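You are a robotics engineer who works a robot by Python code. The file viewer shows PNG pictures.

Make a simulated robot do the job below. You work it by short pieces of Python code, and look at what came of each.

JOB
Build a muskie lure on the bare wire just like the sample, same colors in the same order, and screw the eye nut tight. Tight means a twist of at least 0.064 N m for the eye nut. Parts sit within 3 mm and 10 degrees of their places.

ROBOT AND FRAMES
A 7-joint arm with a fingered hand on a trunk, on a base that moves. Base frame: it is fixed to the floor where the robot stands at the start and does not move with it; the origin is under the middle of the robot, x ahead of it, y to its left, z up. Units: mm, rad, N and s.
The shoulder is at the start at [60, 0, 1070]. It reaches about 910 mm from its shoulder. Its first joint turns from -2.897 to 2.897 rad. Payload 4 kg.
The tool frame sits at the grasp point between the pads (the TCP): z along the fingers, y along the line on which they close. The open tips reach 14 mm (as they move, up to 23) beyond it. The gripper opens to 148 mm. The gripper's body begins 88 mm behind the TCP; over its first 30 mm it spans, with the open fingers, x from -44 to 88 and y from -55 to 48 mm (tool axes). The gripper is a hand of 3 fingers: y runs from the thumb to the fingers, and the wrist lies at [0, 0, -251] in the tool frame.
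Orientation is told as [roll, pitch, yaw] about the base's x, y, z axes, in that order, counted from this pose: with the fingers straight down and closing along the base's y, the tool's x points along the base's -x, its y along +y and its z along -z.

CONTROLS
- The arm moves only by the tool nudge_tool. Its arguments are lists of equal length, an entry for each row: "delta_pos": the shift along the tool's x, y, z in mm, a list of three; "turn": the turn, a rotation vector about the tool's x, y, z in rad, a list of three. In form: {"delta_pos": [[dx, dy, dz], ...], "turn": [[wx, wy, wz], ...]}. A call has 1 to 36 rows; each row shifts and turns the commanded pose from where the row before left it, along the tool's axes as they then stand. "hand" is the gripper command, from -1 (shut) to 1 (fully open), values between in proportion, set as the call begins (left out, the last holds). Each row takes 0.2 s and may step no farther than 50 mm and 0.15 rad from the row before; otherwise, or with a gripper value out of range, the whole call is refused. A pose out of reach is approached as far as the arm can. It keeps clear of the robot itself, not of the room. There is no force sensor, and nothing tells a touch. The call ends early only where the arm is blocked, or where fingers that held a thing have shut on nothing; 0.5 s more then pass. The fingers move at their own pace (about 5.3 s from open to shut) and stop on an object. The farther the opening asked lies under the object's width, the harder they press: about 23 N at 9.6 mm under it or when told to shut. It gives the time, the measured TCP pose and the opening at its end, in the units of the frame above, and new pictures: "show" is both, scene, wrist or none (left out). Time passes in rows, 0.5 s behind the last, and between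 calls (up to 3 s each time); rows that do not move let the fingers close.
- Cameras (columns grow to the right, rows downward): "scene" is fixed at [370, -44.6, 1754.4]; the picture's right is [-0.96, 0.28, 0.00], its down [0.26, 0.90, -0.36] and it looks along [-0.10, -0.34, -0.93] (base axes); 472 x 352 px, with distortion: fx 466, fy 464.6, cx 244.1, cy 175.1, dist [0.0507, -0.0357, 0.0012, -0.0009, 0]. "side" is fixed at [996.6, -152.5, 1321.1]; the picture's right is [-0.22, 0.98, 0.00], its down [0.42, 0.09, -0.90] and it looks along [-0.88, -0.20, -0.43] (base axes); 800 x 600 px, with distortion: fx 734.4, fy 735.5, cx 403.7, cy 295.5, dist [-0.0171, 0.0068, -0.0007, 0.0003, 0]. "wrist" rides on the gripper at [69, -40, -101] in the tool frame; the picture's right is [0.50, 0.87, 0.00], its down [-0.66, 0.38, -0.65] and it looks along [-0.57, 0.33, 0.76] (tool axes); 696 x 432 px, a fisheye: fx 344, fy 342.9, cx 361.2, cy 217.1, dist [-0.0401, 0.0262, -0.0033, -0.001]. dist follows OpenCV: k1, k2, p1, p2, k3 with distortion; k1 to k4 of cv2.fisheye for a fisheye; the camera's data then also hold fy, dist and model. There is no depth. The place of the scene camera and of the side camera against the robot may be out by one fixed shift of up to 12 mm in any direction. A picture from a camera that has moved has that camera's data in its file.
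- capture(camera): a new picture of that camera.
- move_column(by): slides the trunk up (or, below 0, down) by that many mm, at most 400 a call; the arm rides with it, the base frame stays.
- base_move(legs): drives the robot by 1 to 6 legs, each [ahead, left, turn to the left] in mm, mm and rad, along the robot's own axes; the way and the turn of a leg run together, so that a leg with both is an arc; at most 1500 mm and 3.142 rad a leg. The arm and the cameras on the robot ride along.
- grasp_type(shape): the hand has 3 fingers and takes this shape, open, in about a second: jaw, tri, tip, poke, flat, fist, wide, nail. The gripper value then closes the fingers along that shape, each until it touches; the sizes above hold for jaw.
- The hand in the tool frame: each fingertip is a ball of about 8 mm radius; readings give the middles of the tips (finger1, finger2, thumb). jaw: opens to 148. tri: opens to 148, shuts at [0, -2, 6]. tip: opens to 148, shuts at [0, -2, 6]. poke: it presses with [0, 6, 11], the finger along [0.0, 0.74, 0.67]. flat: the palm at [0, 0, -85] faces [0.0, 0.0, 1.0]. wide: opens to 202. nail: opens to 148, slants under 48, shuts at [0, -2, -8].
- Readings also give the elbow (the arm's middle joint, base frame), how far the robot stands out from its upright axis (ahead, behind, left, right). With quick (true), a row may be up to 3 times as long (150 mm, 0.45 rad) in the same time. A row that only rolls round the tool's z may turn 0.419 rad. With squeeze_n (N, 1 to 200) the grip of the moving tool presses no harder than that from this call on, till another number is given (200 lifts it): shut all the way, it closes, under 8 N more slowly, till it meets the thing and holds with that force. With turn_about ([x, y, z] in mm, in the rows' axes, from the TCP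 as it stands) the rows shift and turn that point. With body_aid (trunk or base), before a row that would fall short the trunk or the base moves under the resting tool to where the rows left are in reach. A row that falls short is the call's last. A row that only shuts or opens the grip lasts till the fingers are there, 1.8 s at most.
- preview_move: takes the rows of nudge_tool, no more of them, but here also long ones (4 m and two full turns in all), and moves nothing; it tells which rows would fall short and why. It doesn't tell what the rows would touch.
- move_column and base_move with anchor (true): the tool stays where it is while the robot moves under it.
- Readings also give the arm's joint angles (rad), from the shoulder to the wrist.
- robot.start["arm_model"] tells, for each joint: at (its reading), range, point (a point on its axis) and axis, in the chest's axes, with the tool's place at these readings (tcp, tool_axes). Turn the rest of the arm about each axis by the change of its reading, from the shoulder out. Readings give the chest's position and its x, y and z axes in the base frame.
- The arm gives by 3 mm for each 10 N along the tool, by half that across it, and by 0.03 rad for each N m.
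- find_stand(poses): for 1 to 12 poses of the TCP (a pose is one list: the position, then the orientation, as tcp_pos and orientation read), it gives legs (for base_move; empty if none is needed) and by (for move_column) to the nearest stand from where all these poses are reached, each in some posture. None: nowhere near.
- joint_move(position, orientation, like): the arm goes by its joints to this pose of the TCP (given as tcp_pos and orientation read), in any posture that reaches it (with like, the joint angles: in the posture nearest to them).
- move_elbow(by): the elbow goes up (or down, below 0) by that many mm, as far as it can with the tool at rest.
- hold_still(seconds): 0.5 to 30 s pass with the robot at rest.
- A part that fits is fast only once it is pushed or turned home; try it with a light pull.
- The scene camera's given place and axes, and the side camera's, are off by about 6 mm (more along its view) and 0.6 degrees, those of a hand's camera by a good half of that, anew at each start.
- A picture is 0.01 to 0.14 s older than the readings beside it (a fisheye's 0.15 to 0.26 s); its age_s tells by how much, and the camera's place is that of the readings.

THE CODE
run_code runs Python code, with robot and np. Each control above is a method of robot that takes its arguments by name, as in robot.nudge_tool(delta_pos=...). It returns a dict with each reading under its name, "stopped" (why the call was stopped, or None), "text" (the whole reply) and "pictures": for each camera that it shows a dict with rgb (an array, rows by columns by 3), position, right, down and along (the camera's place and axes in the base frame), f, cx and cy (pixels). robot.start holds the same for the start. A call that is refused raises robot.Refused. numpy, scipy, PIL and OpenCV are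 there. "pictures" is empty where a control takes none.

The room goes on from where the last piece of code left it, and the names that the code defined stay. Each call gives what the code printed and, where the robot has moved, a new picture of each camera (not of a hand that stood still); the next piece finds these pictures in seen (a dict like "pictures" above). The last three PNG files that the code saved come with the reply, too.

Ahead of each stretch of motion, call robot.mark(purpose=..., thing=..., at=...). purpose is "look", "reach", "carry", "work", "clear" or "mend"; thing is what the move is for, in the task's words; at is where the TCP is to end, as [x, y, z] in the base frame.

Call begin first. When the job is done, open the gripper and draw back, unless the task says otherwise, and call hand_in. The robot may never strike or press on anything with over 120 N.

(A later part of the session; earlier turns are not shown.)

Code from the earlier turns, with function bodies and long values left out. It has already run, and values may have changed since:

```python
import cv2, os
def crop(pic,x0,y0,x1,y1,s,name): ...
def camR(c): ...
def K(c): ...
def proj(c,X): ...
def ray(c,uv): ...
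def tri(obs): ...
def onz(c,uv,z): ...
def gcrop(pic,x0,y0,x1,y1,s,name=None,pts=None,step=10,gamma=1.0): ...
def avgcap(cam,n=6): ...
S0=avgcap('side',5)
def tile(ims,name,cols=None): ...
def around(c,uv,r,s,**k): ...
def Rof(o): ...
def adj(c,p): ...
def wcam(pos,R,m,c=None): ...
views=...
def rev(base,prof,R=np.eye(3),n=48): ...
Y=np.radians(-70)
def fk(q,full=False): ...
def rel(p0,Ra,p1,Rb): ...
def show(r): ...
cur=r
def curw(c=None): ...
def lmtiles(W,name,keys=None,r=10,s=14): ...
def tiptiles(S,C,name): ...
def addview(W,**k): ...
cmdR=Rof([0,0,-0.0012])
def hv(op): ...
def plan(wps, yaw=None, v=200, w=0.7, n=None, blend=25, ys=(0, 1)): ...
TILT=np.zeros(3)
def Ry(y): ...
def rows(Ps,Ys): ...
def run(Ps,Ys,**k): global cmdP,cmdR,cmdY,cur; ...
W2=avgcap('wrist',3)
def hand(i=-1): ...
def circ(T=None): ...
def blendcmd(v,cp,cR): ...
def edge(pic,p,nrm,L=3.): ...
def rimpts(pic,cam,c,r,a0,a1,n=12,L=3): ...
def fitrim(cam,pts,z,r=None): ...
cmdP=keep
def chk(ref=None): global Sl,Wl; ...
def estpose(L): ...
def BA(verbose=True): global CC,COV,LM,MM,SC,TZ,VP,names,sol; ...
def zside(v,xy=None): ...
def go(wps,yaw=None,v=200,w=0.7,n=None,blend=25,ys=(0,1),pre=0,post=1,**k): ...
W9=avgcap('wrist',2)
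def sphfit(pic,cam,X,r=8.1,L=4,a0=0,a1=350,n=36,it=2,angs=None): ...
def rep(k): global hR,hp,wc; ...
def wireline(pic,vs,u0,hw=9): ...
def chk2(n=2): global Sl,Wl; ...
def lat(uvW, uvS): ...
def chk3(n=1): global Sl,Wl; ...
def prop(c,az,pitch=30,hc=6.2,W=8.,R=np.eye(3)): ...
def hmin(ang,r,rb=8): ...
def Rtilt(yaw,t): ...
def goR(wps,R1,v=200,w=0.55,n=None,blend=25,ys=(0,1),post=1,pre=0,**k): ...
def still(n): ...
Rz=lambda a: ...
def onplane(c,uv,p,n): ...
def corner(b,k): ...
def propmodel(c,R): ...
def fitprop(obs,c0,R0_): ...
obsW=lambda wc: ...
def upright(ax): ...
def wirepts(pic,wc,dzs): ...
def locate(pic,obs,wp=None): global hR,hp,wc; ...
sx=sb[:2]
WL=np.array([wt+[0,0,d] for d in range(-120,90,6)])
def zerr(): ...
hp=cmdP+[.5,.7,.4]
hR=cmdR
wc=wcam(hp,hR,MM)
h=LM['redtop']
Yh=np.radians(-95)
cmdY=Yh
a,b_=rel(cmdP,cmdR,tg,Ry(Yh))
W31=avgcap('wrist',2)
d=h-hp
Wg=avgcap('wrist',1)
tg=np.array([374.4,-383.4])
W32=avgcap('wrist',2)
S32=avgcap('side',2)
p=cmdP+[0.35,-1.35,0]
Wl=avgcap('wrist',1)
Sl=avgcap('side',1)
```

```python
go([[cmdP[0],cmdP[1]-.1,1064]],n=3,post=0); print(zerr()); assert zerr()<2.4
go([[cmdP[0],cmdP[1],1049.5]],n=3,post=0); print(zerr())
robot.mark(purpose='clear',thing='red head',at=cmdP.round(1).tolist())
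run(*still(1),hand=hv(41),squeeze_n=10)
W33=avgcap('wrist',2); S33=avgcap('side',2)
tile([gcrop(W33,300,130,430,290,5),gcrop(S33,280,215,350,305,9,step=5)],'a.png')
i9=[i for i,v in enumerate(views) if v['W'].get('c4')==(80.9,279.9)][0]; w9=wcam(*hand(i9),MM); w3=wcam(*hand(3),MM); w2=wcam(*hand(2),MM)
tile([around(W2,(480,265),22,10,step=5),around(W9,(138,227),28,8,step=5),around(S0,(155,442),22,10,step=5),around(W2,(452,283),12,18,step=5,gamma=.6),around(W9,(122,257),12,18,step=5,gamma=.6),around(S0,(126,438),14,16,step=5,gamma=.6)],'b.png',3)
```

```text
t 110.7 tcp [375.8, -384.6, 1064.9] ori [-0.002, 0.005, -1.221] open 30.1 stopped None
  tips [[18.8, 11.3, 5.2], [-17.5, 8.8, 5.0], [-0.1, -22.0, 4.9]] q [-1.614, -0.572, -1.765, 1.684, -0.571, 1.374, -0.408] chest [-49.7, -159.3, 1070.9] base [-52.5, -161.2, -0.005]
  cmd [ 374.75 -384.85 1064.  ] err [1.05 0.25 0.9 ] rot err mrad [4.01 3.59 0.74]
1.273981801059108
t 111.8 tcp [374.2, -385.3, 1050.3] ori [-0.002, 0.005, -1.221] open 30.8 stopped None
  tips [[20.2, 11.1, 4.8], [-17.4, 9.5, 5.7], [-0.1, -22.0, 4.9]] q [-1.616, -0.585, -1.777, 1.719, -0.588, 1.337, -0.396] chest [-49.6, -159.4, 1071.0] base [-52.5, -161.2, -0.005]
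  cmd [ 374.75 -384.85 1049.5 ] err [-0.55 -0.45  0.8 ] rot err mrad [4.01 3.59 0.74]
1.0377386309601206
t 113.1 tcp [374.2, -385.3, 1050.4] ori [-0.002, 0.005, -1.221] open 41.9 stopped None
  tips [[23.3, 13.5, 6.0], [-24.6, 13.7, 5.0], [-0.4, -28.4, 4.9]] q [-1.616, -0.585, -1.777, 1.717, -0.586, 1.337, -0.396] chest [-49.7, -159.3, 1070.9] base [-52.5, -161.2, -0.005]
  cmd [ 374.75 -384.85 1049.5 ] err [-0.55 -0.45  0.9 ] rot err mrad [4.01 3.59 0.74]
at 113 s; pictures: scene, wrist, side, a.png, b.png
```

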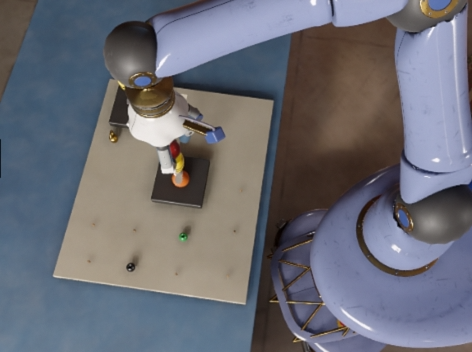

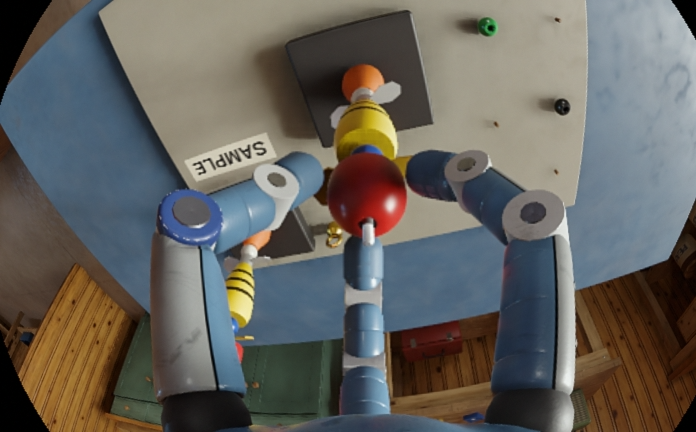

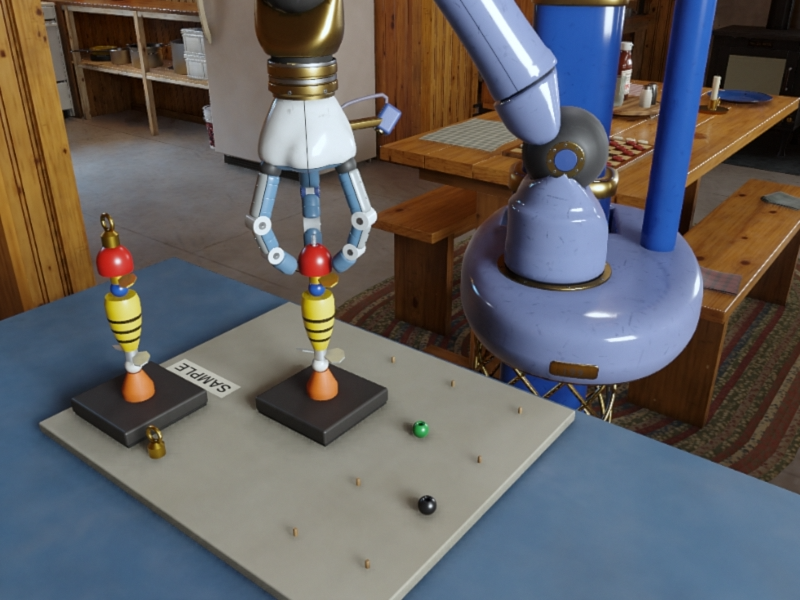

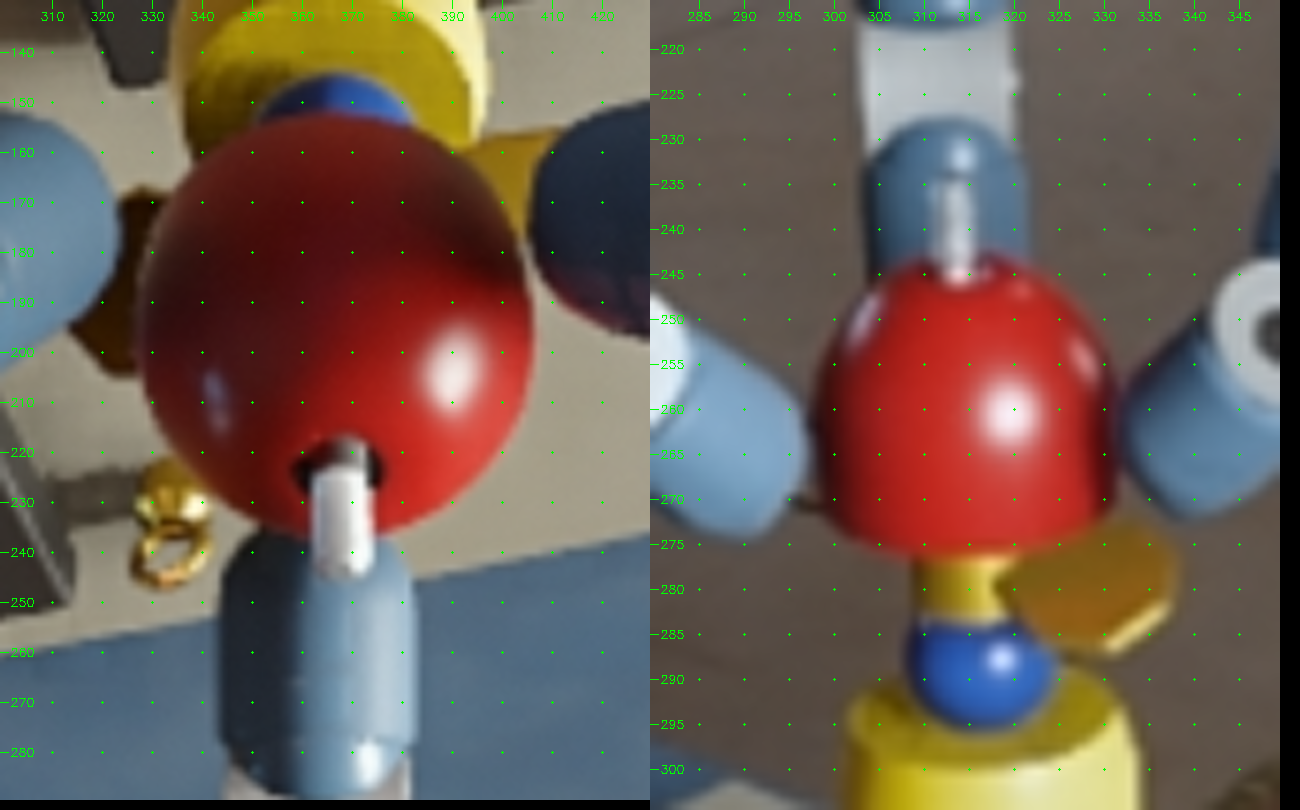

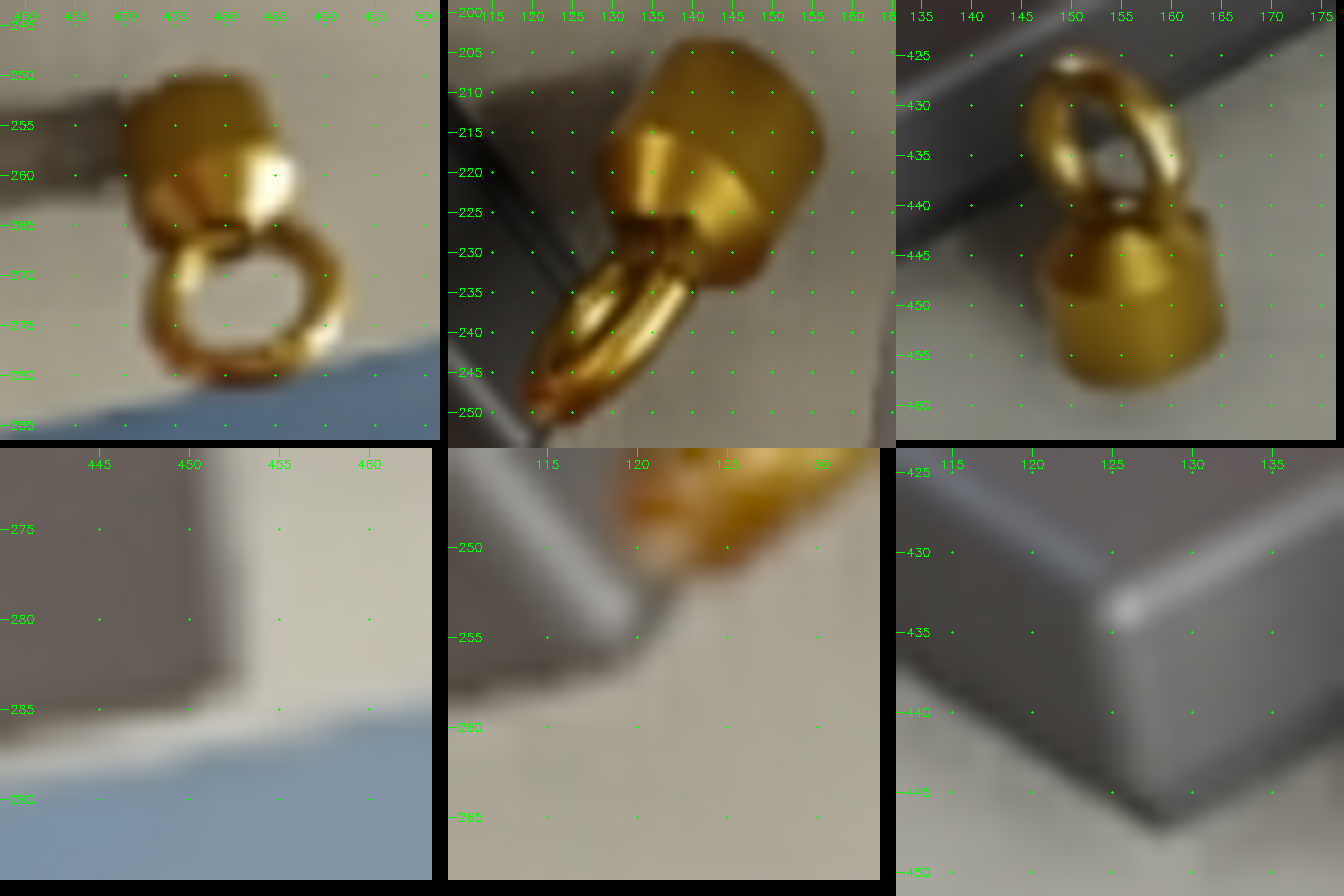

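```python
zb=871.4
rc,e=tri([(w2,(482,272.7)),(w9,(130,240.3)),(SC,(153.8,434.2))]); print('ring centre',rc,e)
cn,e=tri([(w2,(452.7,284.7)),(w9,(119.8,256)),(SC,(125.3,433.4))]); print('stand corner',cn,e)
cn2=onz(SC,(206.5,390.5),cn[2]); cn3=onz(SC,(71,399),cn[2]); print(cn2,cn3,(cn2+cn3)/2)
def nutmodel(c,az,R=np.eye(3)):
    a=np.linspace(0,2*np.pi,36,endpoint=False); ring=np.c_[7.6*np.cos(a),0*a,22+7.6*np.sin(a)]@Rz(az).T
    return np.r_[ring,rev([0,0,0],[(0,7.6),(10.5,7.6),(15,4)],n=30)]@R.T+np.array(c)
nut=np.r_[rc[:2],zb]; Q=nutmodel(nut,70)
tile([around(W2,(480,265),22,10,step=5,pts=proj(w2,Q)),around(W9,(138,227),28,8,step=5,pts=proj(w9,Q)),around(S0,(155,442),22,10,step=5,pts=proj(SC,Q))],'b.png',3)
# finger joints from the wrist and side views at opening 22-23 (W15) and 41
w=wcam(np.zeros(3),np.eye(3),MM)
for nm,uv in [('dist21',(298,188)),('knuck21',(215,216)),('dist29',(288,183)),('knuck29',(204,214)),('dist41',(275,179)),('knuck41',(191,211))]: print(nm,onplane(w,uv,np.array([9.5,0,0]),np.array([1.,0,0])))
nn=np.array([.905,-.426]);tt=np.array([.426,.905])
def clear(p,yaw,r):
    pts=[]
    for a in (30,150,270):
        u=np.array([np.cos(yaw+np.radians(a)),np.sin(yaw+np.radians(a)),0]); v=np.array([-u[1],u[0],0])
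        J=[(r,-6),(r+16,5),(r*.75+34,34),(36,88)]
        for A,B in zip(J,J[1:]):
            for t in np.linspace(0,1,12): q=np.array(A)*(1-t)+np.array(B)*t; pts.append([*(p+u*q[0]+[0,0,q[1]]),9])
        for q,rr in zip(J[1:3],(8.5,9.5)):
            for b in np.linspace(0,6.28,16):
                for s_ in(-9.5,9.5): pts.append([*(p+u*(q[0]+rr*np.cos(b))+v*s_+[0,0,q[1]+rr*np.sin(b)]),0])
    for z,rr in[(88,47),(100,48),(120,41),(140,32),(175,33),(220,33)]:
        for b in np.linspace(0,6.28,40): pts.append([p[0]+rr*np.cos(b),p[1]+rr*np.sin(b),p[2]+z,0])
    pts=np.array(pts); d=pts[:,:2]-cn[:2]
    ds=np.linalg.norm(np.maximum(np.c_[d@nn,d@tt,pts[:,2]-892],0),axis=1)-pts[:,3]
    S=np.r_[propmodel([*sx,946],Rz(65)),propmodel([*sx,1032.5],Rz(65)),rev([*sx,0],[(z,16.3) for z in range(970,1060,6)],n=24)]
    return round(ds.min(),1),round((np.linalg.norm(pts[:,None,:3]-S[None],axis=2).min(1)-pts[:,3]).min(),1)
for yw in range(-110,-75,4): print(yw,[clear(nut+[0,0,15.2],np.radians(yw),r) for r in(13,18,20,22)],clear(nut+[0,0,55],np.radians(yw),20))
```

```text
ring centre [ 484.62 -514.83  894.93] [0.3, 0.5, 0.3]
stand corner [ 484.97 -545.81  890.76] [0.8, 0.6, 0.5]
[ 397.87 -503.24  890.76] [ 444.2  -632.93  890.76] [ 421.04 -568.08  890.76]
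dist21 [  9.5  -29.98 -16.06]
knuck21 [  9.5  -49.96 -41.28]
dist29 [  9.5  -33.55 -15.74]
knuck29 [  9.5  -52.82 -42.16]
dist41 [  9.5  -37.93 -16.54]
knuck41 [  9.5  -56.26 -42.99]
-110 [(np.float64(-3.7), np.float64(20.2)), (np.float64(-3.9), np.float64(20.2)), (np.float64(-3.9), np.float64(20.2)), (np.float64(-4.0), np.float64(20.2))] (np.float64(21.7), np.float64(12.8))
-106 [(np.float64(-1.8), np.float64(20.2)), (np.float64(-1.8), np.float64(20.2)), (np.float64(-1.8), np.float64(20.2)), (np.float64(-1.8), np.float64(20.2))] (np.float64(22.0), np.float64(12.8))
-102 [(np.float64(0.3), np.float64(20.2)), (np.float64(0.0), np.float64(20.2)), (np.float64(0.2), np.float64(20.2)), (np.float64(0.0), np.float64(20.2))] (np.float64(22.4), np.float64(12.8))
-98 [(np.float64(1.9), np.float64(20.2)), (np.float64(2.0), np.float64(20.2)), (np.float64(1.8), np.float64(20.2)), (np.float64(2.0), np.float64(20.2))] (np.float64(22.8), np.float64(12.8))
-94 [(np.float64(3.8), np.float64(20.2)), (np.float64(3.7), np.float64(20.2)), (np.float64(2.9), np.float64(20.2)), (np.float64(2.2), np.float64(20.2))] (np.float64(23.4), np.float64(12.8))
-90 [(np.float64(3.3), np.float64(20.2)), (np.float64(1.2), np.float64(20.2)), (np.float64(0.3), np.float64(20.2)), (np.float64(0.0), np.float64(20.2))] (np.float64(24.0), np.float64(12.8))
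-86 [(np.float64(1.3), np.float64(20.2)), (np.float64(0.0), np.float64(20.1)), (np.float64(0.0), np.float64(19.7)), (np.float64(0.0), np.float64(19.4))] (np.float64(24.6), np.float64(12.8))
-82 [(np.float64(0.0), np.float64(18.7)), (np.float64(-0.1), np.float64(17.4)), (np.float64(-1.2), np.float64(16.9)), (np.float64(-2.2), np.float64(16.4))] (np.float64(24.1), np.float64(12.8))
-78 [(np.float64(0.0), np.float64(16.4)), (np.float64(-2.0), np.float64(14.8)), (np.float64(-3.2), np.float64(14.2)), (np.float64(-4.2), np.float64(13.6))] (np.float64(23.5), np.float64(12.8))
at 113 s; pictures: b.png
```

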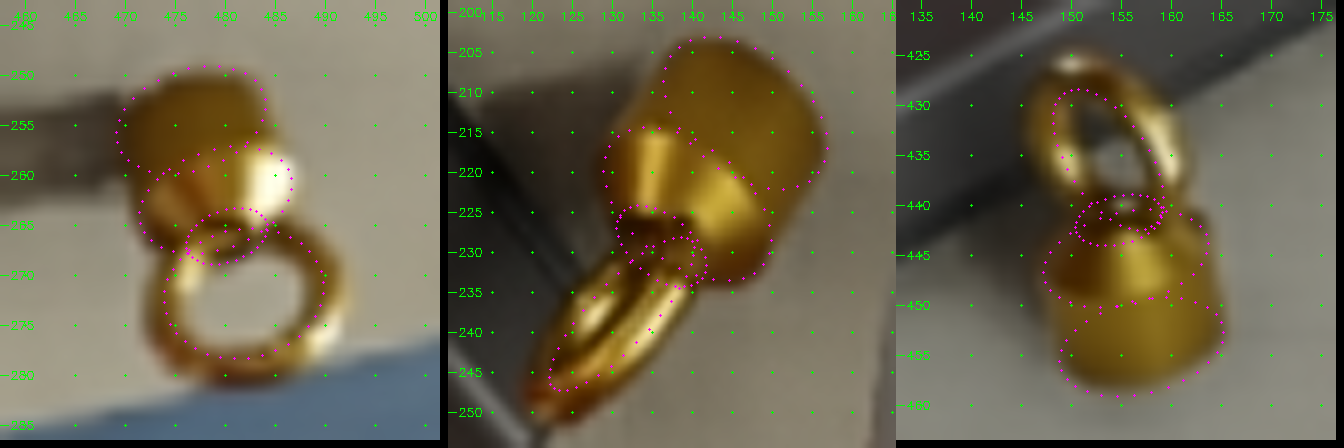

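```python
Yn=np.radians(-94)
robot.mark(purpose='reach',thing='eye nut',at=[round(nut[0],1),round(nut[1],1),886.3])
Ps,Ys=plan([[cmdP[0],cmdP[1],1108],[nut[0]+8,nut[1]+45,1102],[nut[0]+3,nut[1]+5,985],[nut[0],nut[1],923]],Yn,v=160,blend=[20,45,30],ys=(.15,.7))
dp,tr,_,_=rows(Ps,Ys); t=robot.preview_move(delta_pos=dp,turn=tr)['text']; print(t); assert 'every row is in reach' in t
print([clear(p,y_,28.5)[1] for p,y_ in zip(Ps,Ys)])
run(list(Ps)+[Ps[-1]]*2,list(Ys)+[Ys[-1]]*2); print(cur['elbow'])
W34=avgcap('wrist',2); S34=avgcap('side',1)
def nutmodel(c,az,R=np.eye(3)):
    a=np.linspace(0,2*np.pi,36,endpoint=False); ring=np.c_[7.9*np.cos(a),0*a,23.4+7.9*np.sin(a)]@Rz(az).T
    return np.r_[ring,rev([0,0,0],[(0,7.5),(11,7.5),(15,4)],n=30)]@R.T+np.array(c)
gcrop(W34,320,115,410,215,9,'b.png',pts=proj(curw(),nutmodel(nut,70)),step=5)
lmtiles(W34,'a.png',keys=['p1','p2','p3','p4','p5','p6','green','black','c2','c4','l1','l2','l3','l4'],r=16,s=10)
```

```text
every row is in reach
fingertips at the last pose, as now bent (base frame): [[500.0, -492.0, 918.0], [497.0, -540.0, 919.0], [457.0, -513.0, 919.0]]
[np.float64(123.8), np.float64(127.9), np.float64(134.5), np.float64(123.6), np.float64(108.4), np.float64(99.0), np.float64(94.8), np.float64(76.2), np.float64(59.1), np.float64(44.7), np.float64(35.3), np.float64(25.5), np.float64(16.4), np.float64(13.4), np.float64(12.8)]
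t 116.5 tcp [484.8, -514.6, 923.6] ori [-0.003, 0.003, -1.644] open 42.4 stopped None
  tips [[23.3, 13.5, 6.0], [-25.1, 15.0, 5.3], [-0.4, -28.4, 4.9]] q [-2.054, -1.059, -2.161, 1.096, -0.833, 1.365, -0.161] chest [-49.7, -159.4, 1070.7] base [-52.5, -161.2, -0.005]
  cmd [ 484.62 -514.83  923.  ] err [0.18 0.23 0.6 ] rot err mrad [ 3.21  2.78 -3.39]
[178.7, -415.6, 1216.3]
at 117 s; pictures: scene, wrist, side, b.png, a.png
```

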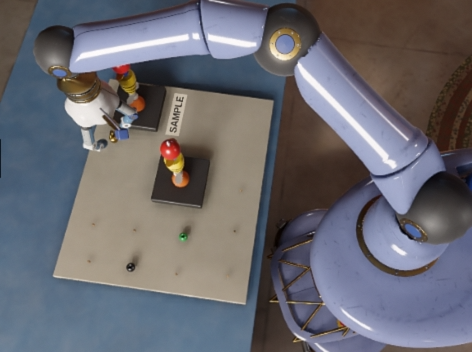

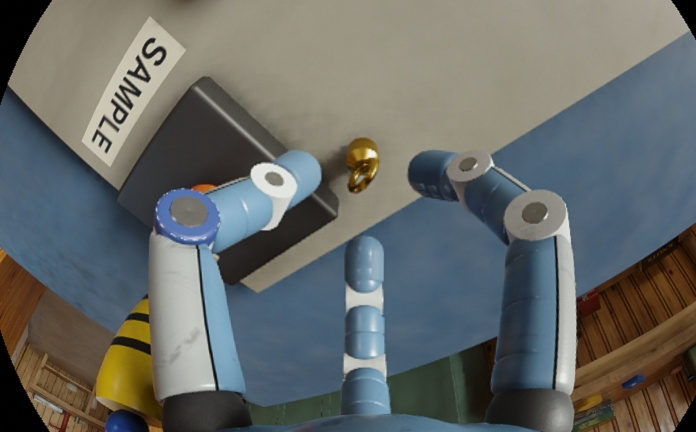

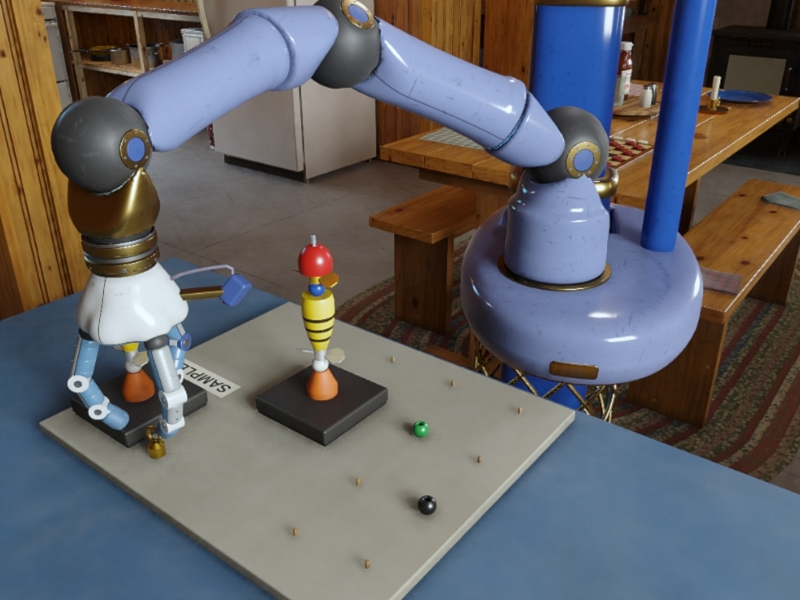

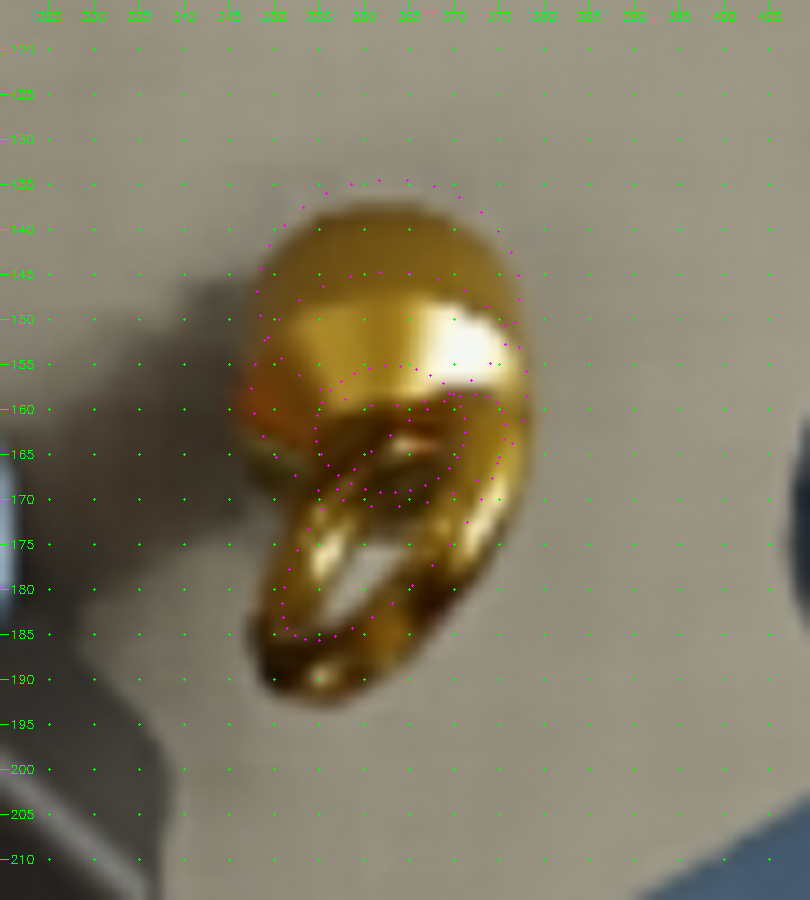

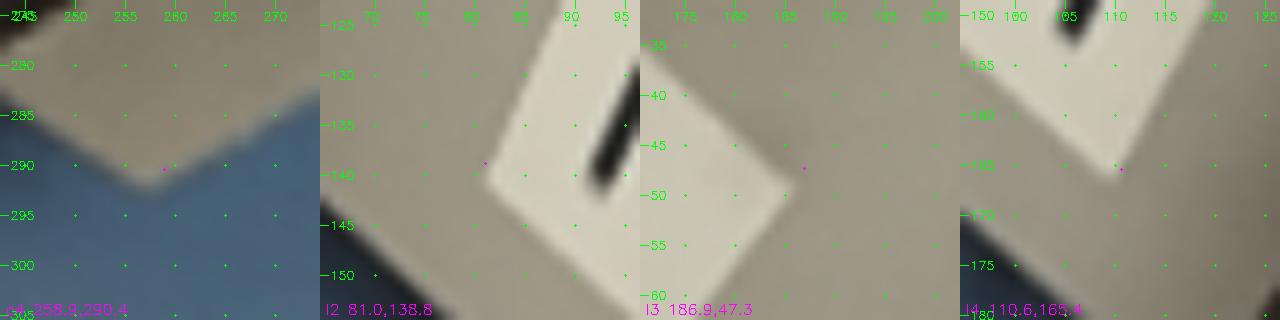

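```python
locate(W34,{'c4':(257.2,293.3),'l2':(80.6,141),'l3':(186.3,49.2),'l4':(110,167.2)})
e=rimpts(W34,wc,nut,7.5,35,190,14,L=3); keep=cmdP; f=fitrim(wc,e,zb); print(f,fitrim(wc,e,zb,7.6))
print(tri([(wc,(363.6,175.2)),(w9,(130,240.3)),(SC,(153.8,434.2))]))
nut=np.r_[fitrim(wc,e,zb,7.6)[0][:2],zb]; d=nut-hp; print(d); assert np.abs(d[:2]).max()<2
run([cmdP+[d[0],d[1],0]*np.array(min(1,2*u))+[0,0,u*(d[2]+15.0)] for u in (.08,.3,.58,.82,.96,1)],[cmdY]*6,hand=hv(24))
W35=avgcap('wrist',1); S35=avgcap('side',1); w=wcam(np.zeros(3),cmdR,MM)
tile([gcrop(W35,300,150,430,270,6,pts=proj(w,nutmodel([0,0,-15.5],70))),gcrop(S35,95,390,205,475,7)],'a.png')
```

```text
hand [ 484.4  -513.41  922.29] -cmd [-0.22  1.42 -0.71] rot [5.4  3.83 1.19] res 1.8015094246775456
(array([ 484.38, -514.73,    7.8 ]), np.float64(0.19066804393538397)) (array([ 484.27, -514.51,    5.  ]), np.float64(0.2071969376780532))
(array([ 484.9 , -514.24,  895.41]), [0.2, 0.3, 0.2])
[ -0.13  -1.1  -50.89]
t 118.2 tcp [485.7, -514.6, 889.3] ori [-0.003, 0.003, -1.644] open 24.4 stopped None
  tips [[14.3, 8.5, 5.1], [-15.8, 9.7, 5.0], [0.0, -18.3, 4.4]] q [-2.053, -1.107, -2.18, 1.124, -0.862, 1.304, -0.143] chest [-49.6, -159.4, 1070.7] base [-52.5, -161.2, -0.005]
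  cmd [ 484.49 -515.93  887.11] err [1.21 1.33 2.19] rot err mrad [ 3.21  2.78 -3.39]
at 118 s; pictures: scene, wrist, side, a.png
```

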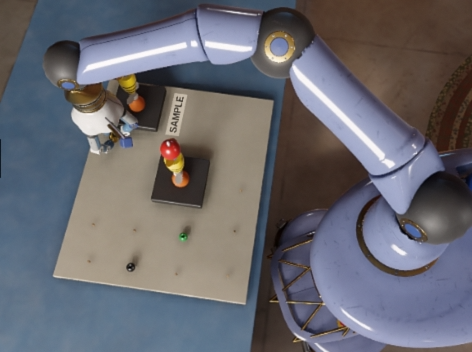

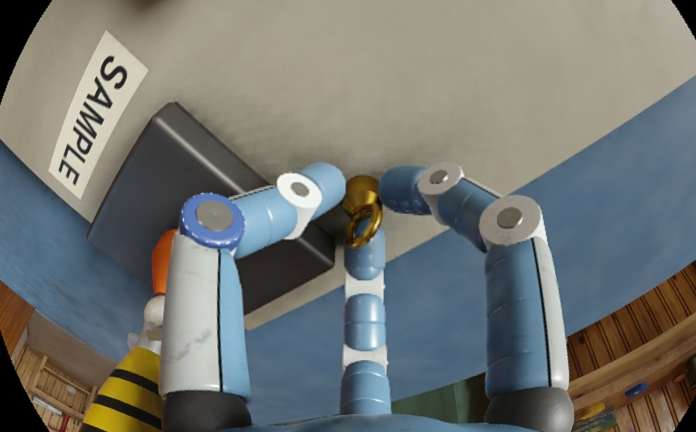

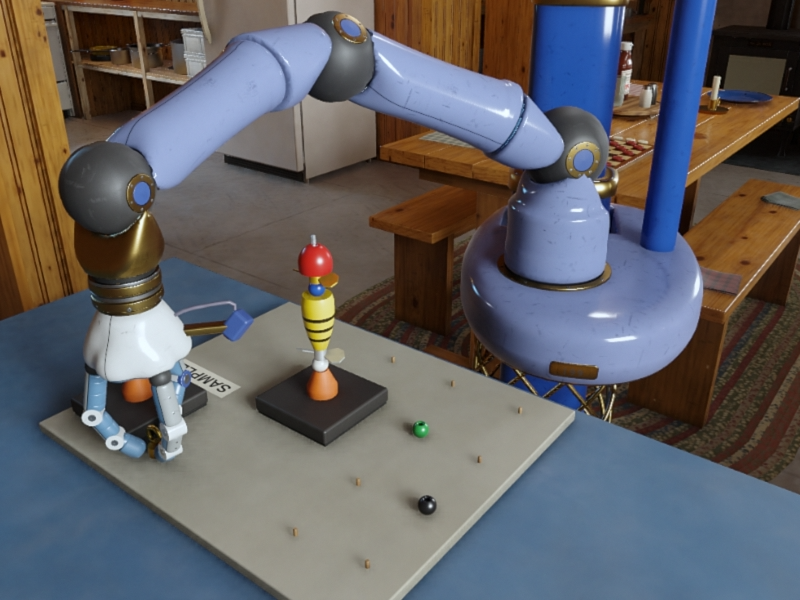

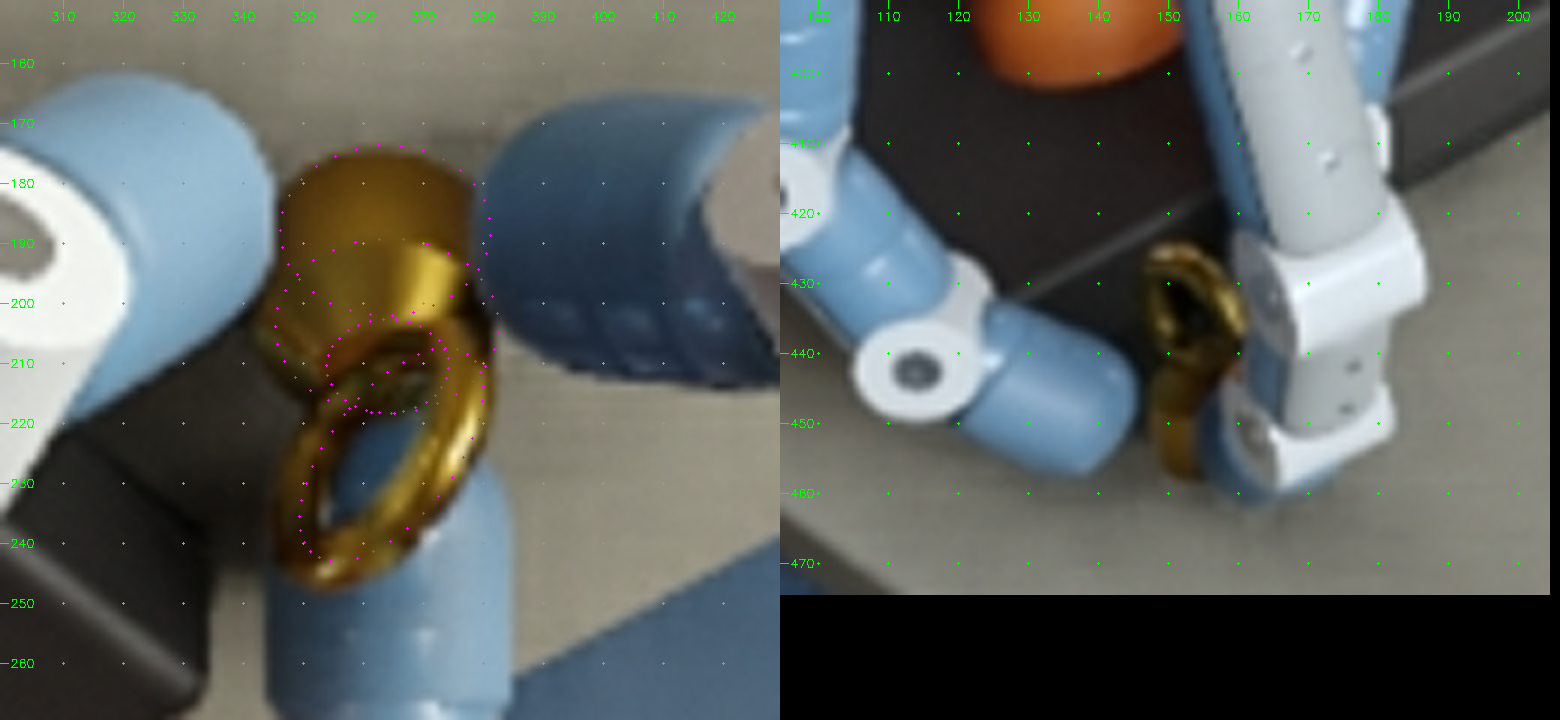

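```python
print(zerr())
def autocorner(pic,uv,win=4):
    gimg=cv2.cvtColor(np.asarray(pic['rgb'],np.float32),cv2.COLOR_RGB2GRAY)
    return cv2.cornerSubPix(gimg,np.array([[uv]],np.float32),(win,win),(-1,-1),(3,40,.01)).ravel()
o={k:autocorner(W35,proj(wcam(cmdP+[0,1.4,0],cmdR,MM),LM[k])[0],6) for k in('l1','l2','l3','l4')}; print(o)
locate(W35,o)
print(nut-hp, proj(SC,hp+np.array(cur['fingertips'])@hR.T+[0,0,-TZ]))
lmtiles(W35,'a.png',keys=['c4','l1','l2','l3','l4'],r=14,s=10)
```

```text
1.7605130687232986
{'l1': array([105.76,  29.72], dtype=float32), 'l2': array([ 47.71, 170.14], dtype=float32), 'l3': array([148.3 ,  69.73], dtype=float32), 'l4': array([ 79.74, 199.22], dtype=float32)}
hand [ 485.22 -513.76  888.37] -cmd [0.73 2.17 1.26] rot [2.47 0.3  0.09] res 1.5486858173025553
[ -0.95  -0.75 -16.97] [[164.01 453.13]
 [135.77 448.07]
 [166.67 433.5 ]]
at 118 s; pictures: a.png
```

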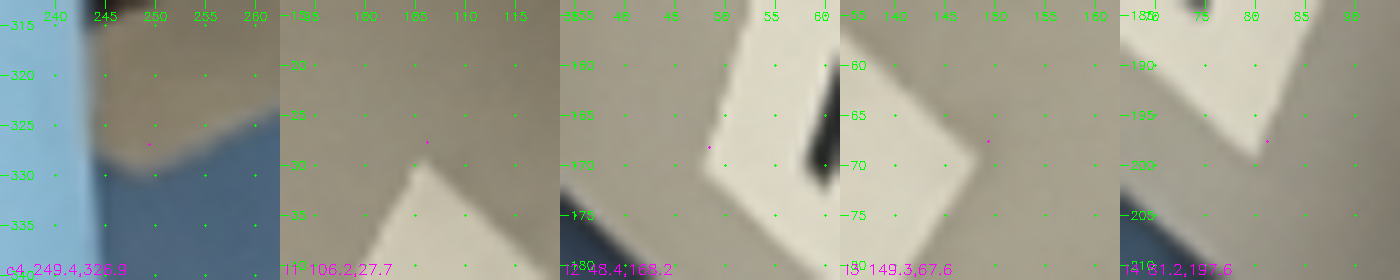

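```python
p=cmdP+[-.3,-1.1,-1.8]
run([p],[cmdY]); print(zerr())
run(*still(1),hand=-1,squeeze_n=7)
print(circ()); assert 11.5<circ()[1]<16
W36=avgcap('wrist',1)
robot.mark(purpose='carry',thing='eye nut',at=[374.5,-383.5,1081])
go([cmdP+[0,0,14]],n=3,post=0)
W37=avgcap('wrist',1); print(circ())
tile([gcrop(W_,310,155,420,260,6,pts=proj(w,nutmodel([0,0,-15],70))) for W_ in(W36,W37)],'a.png')
```

```text
t 118.6 tcp [485.4, -516.6, 886.3] ori [-0.003, 0.003, -1.644] open 23.4 stopped None
  tips [[16.2, 8.9, 4.7], [-16.4, 9.5, 6.1], [-0.2, -20.2, 6.1]] q [-2.053, -1.11, -2.18, 1.121, -0.864, 1.304, -0.147] chest [-49.7, -159.3, 1070.7] base [-52.5, -161.2, -0.005]
  cmd [ 484.19 -517.03  885.31] err [1.21 0.43 0.99] rot err mrad [ 3.21  2.78 -3.39]
1.5740967949024025
t 119.8 tcp [484.9, -517.1, 885.9] ori [-0.003, 0.001, -1.644] open 12.7 stopped None
  tips [[13.4, 6.7, 4.8], [-11.3, 6.8, 5.3], [-0.6, -12.9, 5.7]] q [-2.053, -1.11, -2.18, 1.122, -0.864, 1.302, -0.147] chest [-49.8, -159.4, 1070.6] base [-52.5, -161.2, -0.005]
  cmd [ 484.19 -517.03  885.31] err [ 0.71 -0.07  0.59] rot err mrad [ 1.21  2.92 -3.39]
(array([1.03, 0.74]), np.float64(13.735354873694762))
t 120.8 tcp [484.5, -516.4, 899.4] ori [-0.003, 0.003, -1.644] open 12.8 stopped None
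  tips [[13.4, 6.7, 4.8], [-11.3, 6.8, 5.3], [-0.6, -12.9, 5.7]] q [-2.051, -1.094, -2.169, 1.108, -0.857, 1.328, -0.154] chest [-49.6, -159.4, 1070.7] base [-52.5, -161.2, -0.005]
  cmd [ 484.19 -517.03  899.31] err [0.31 0.63 0.09] rot err mrad [ 3.21  2.78 -3.39]
(array([1.03, 0.74]), np.float64(13.735354873694762))
at 121 s; pictures: scene, wrist, side, a.png
```

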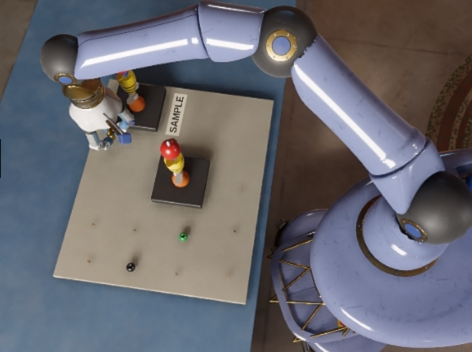

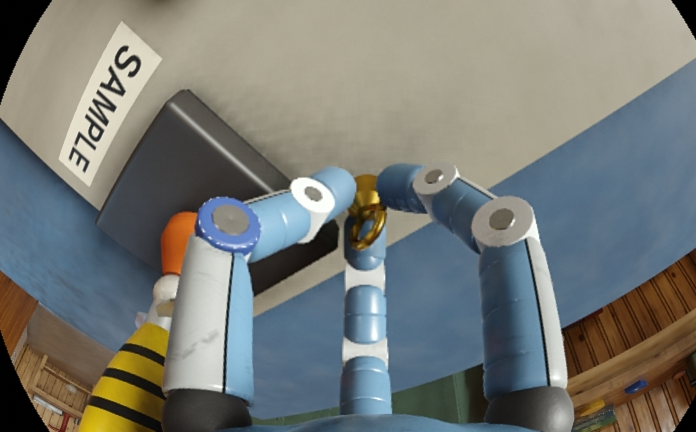

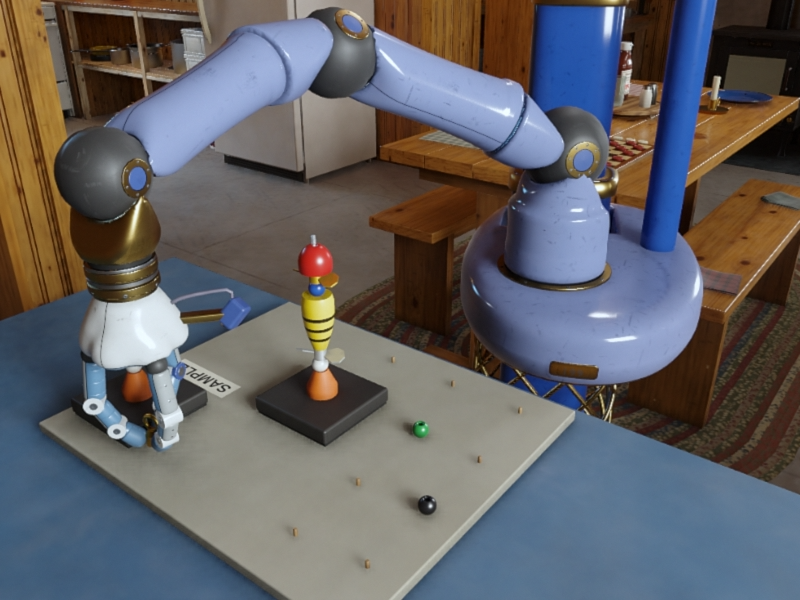

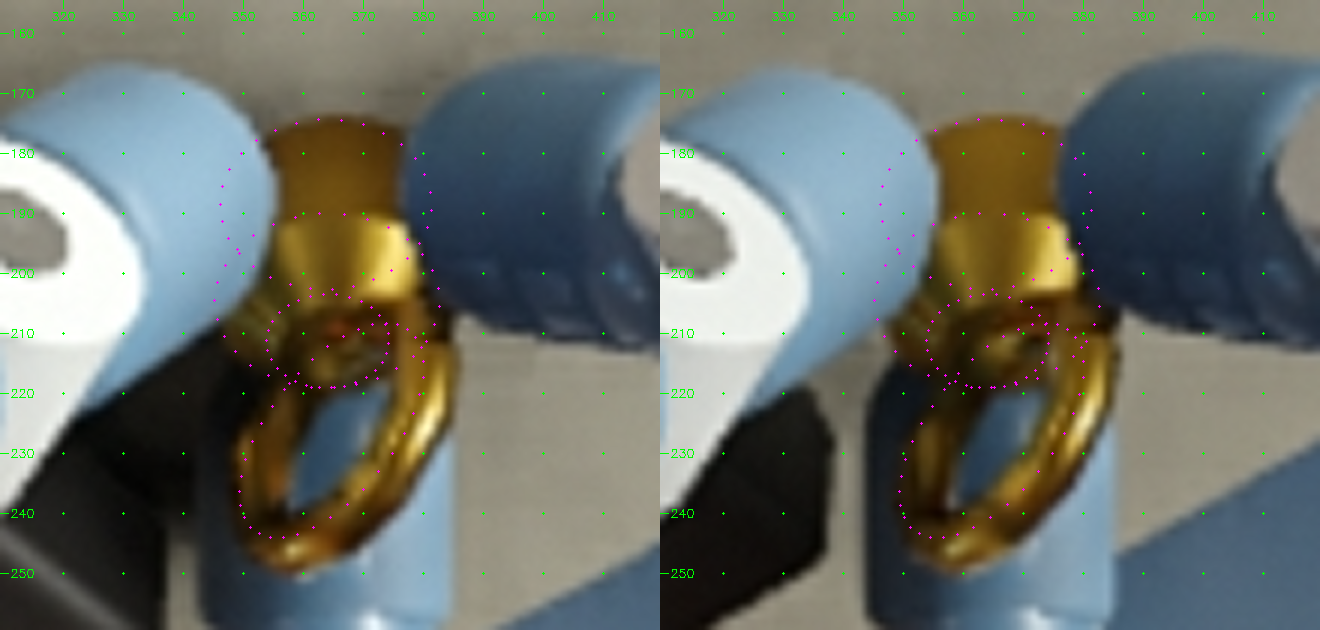

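```python
print(cmdP, np.degrees(cmdY))
print({k:v for k,v in cur.items() if k not in ('text','pictures')})
```

```text
[ 484.19 -517.03  899.31] -94.0
{'stopped': None, 'clock': 120.8, 'tcp_pos': [484.5, -516.4, 899.4], 'orientation': [-0.003, 0.003, -1.644], 'opening': 12.8, 'shape': 'jaw', 'fingertips': [[13.4, 6.7, 4.8], [-11.3, 6.8, 5.3], [-0.6, -12.9, 5.7]], 'joint angles': [-2.051, -1.094, -2.169, 1.108, -0.857, 1.328, -0.154], 'elbow': [179.1, -420.6, 1207.2], "joints allow a turn about the tool's z of": [3.316, -2.967], 'trunk travel left (down, up)': [-505.0, 85.0], 'robot x, y, heading': [-52.5, -161.2, -0.005], 'stands out': [584.0, 334.0, 310.0, 412.0], 'chest position': [-49.6, -159.4, 1070.7], 'chest axes': [[1.0, -0.0012, -0.0001], [0.0012, 1.0, 0.0001], [0.0001, -0.0001, 1.0]]}
at 121 s; pictures: none, as the robot has not moved
```

```python
W=avgcap('wrist',3); S=avgcap('side',3); C=avgcap('scene',3)
gcrop(W,0,0,696,432,2,'w.png',step=50); gcrop(S,100,130,500,460,3,'s.png',step=50); gcrop(C,0,0,472,352,2,'c.png',step=50)
print(sx, LM.keys(), TILT)
```

```text
[ 420.51 -569.53] dict_keys(['p1', 'p2', 'p3', 'p4', 'p5', 'p6', 'white', 'blue', 'green', 'black', 'yellowtop', 'redtop', 'orangetop', 'silvertop', 'goldtop', 'wiretop', 'wirebase', 'c2', 'c3', 'c4', 'l1', 'l2', 'l3', 'l4', 'bw']) [0. 0. 0.]
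at 121 s; pictures: w.png, s.png, c.png
```

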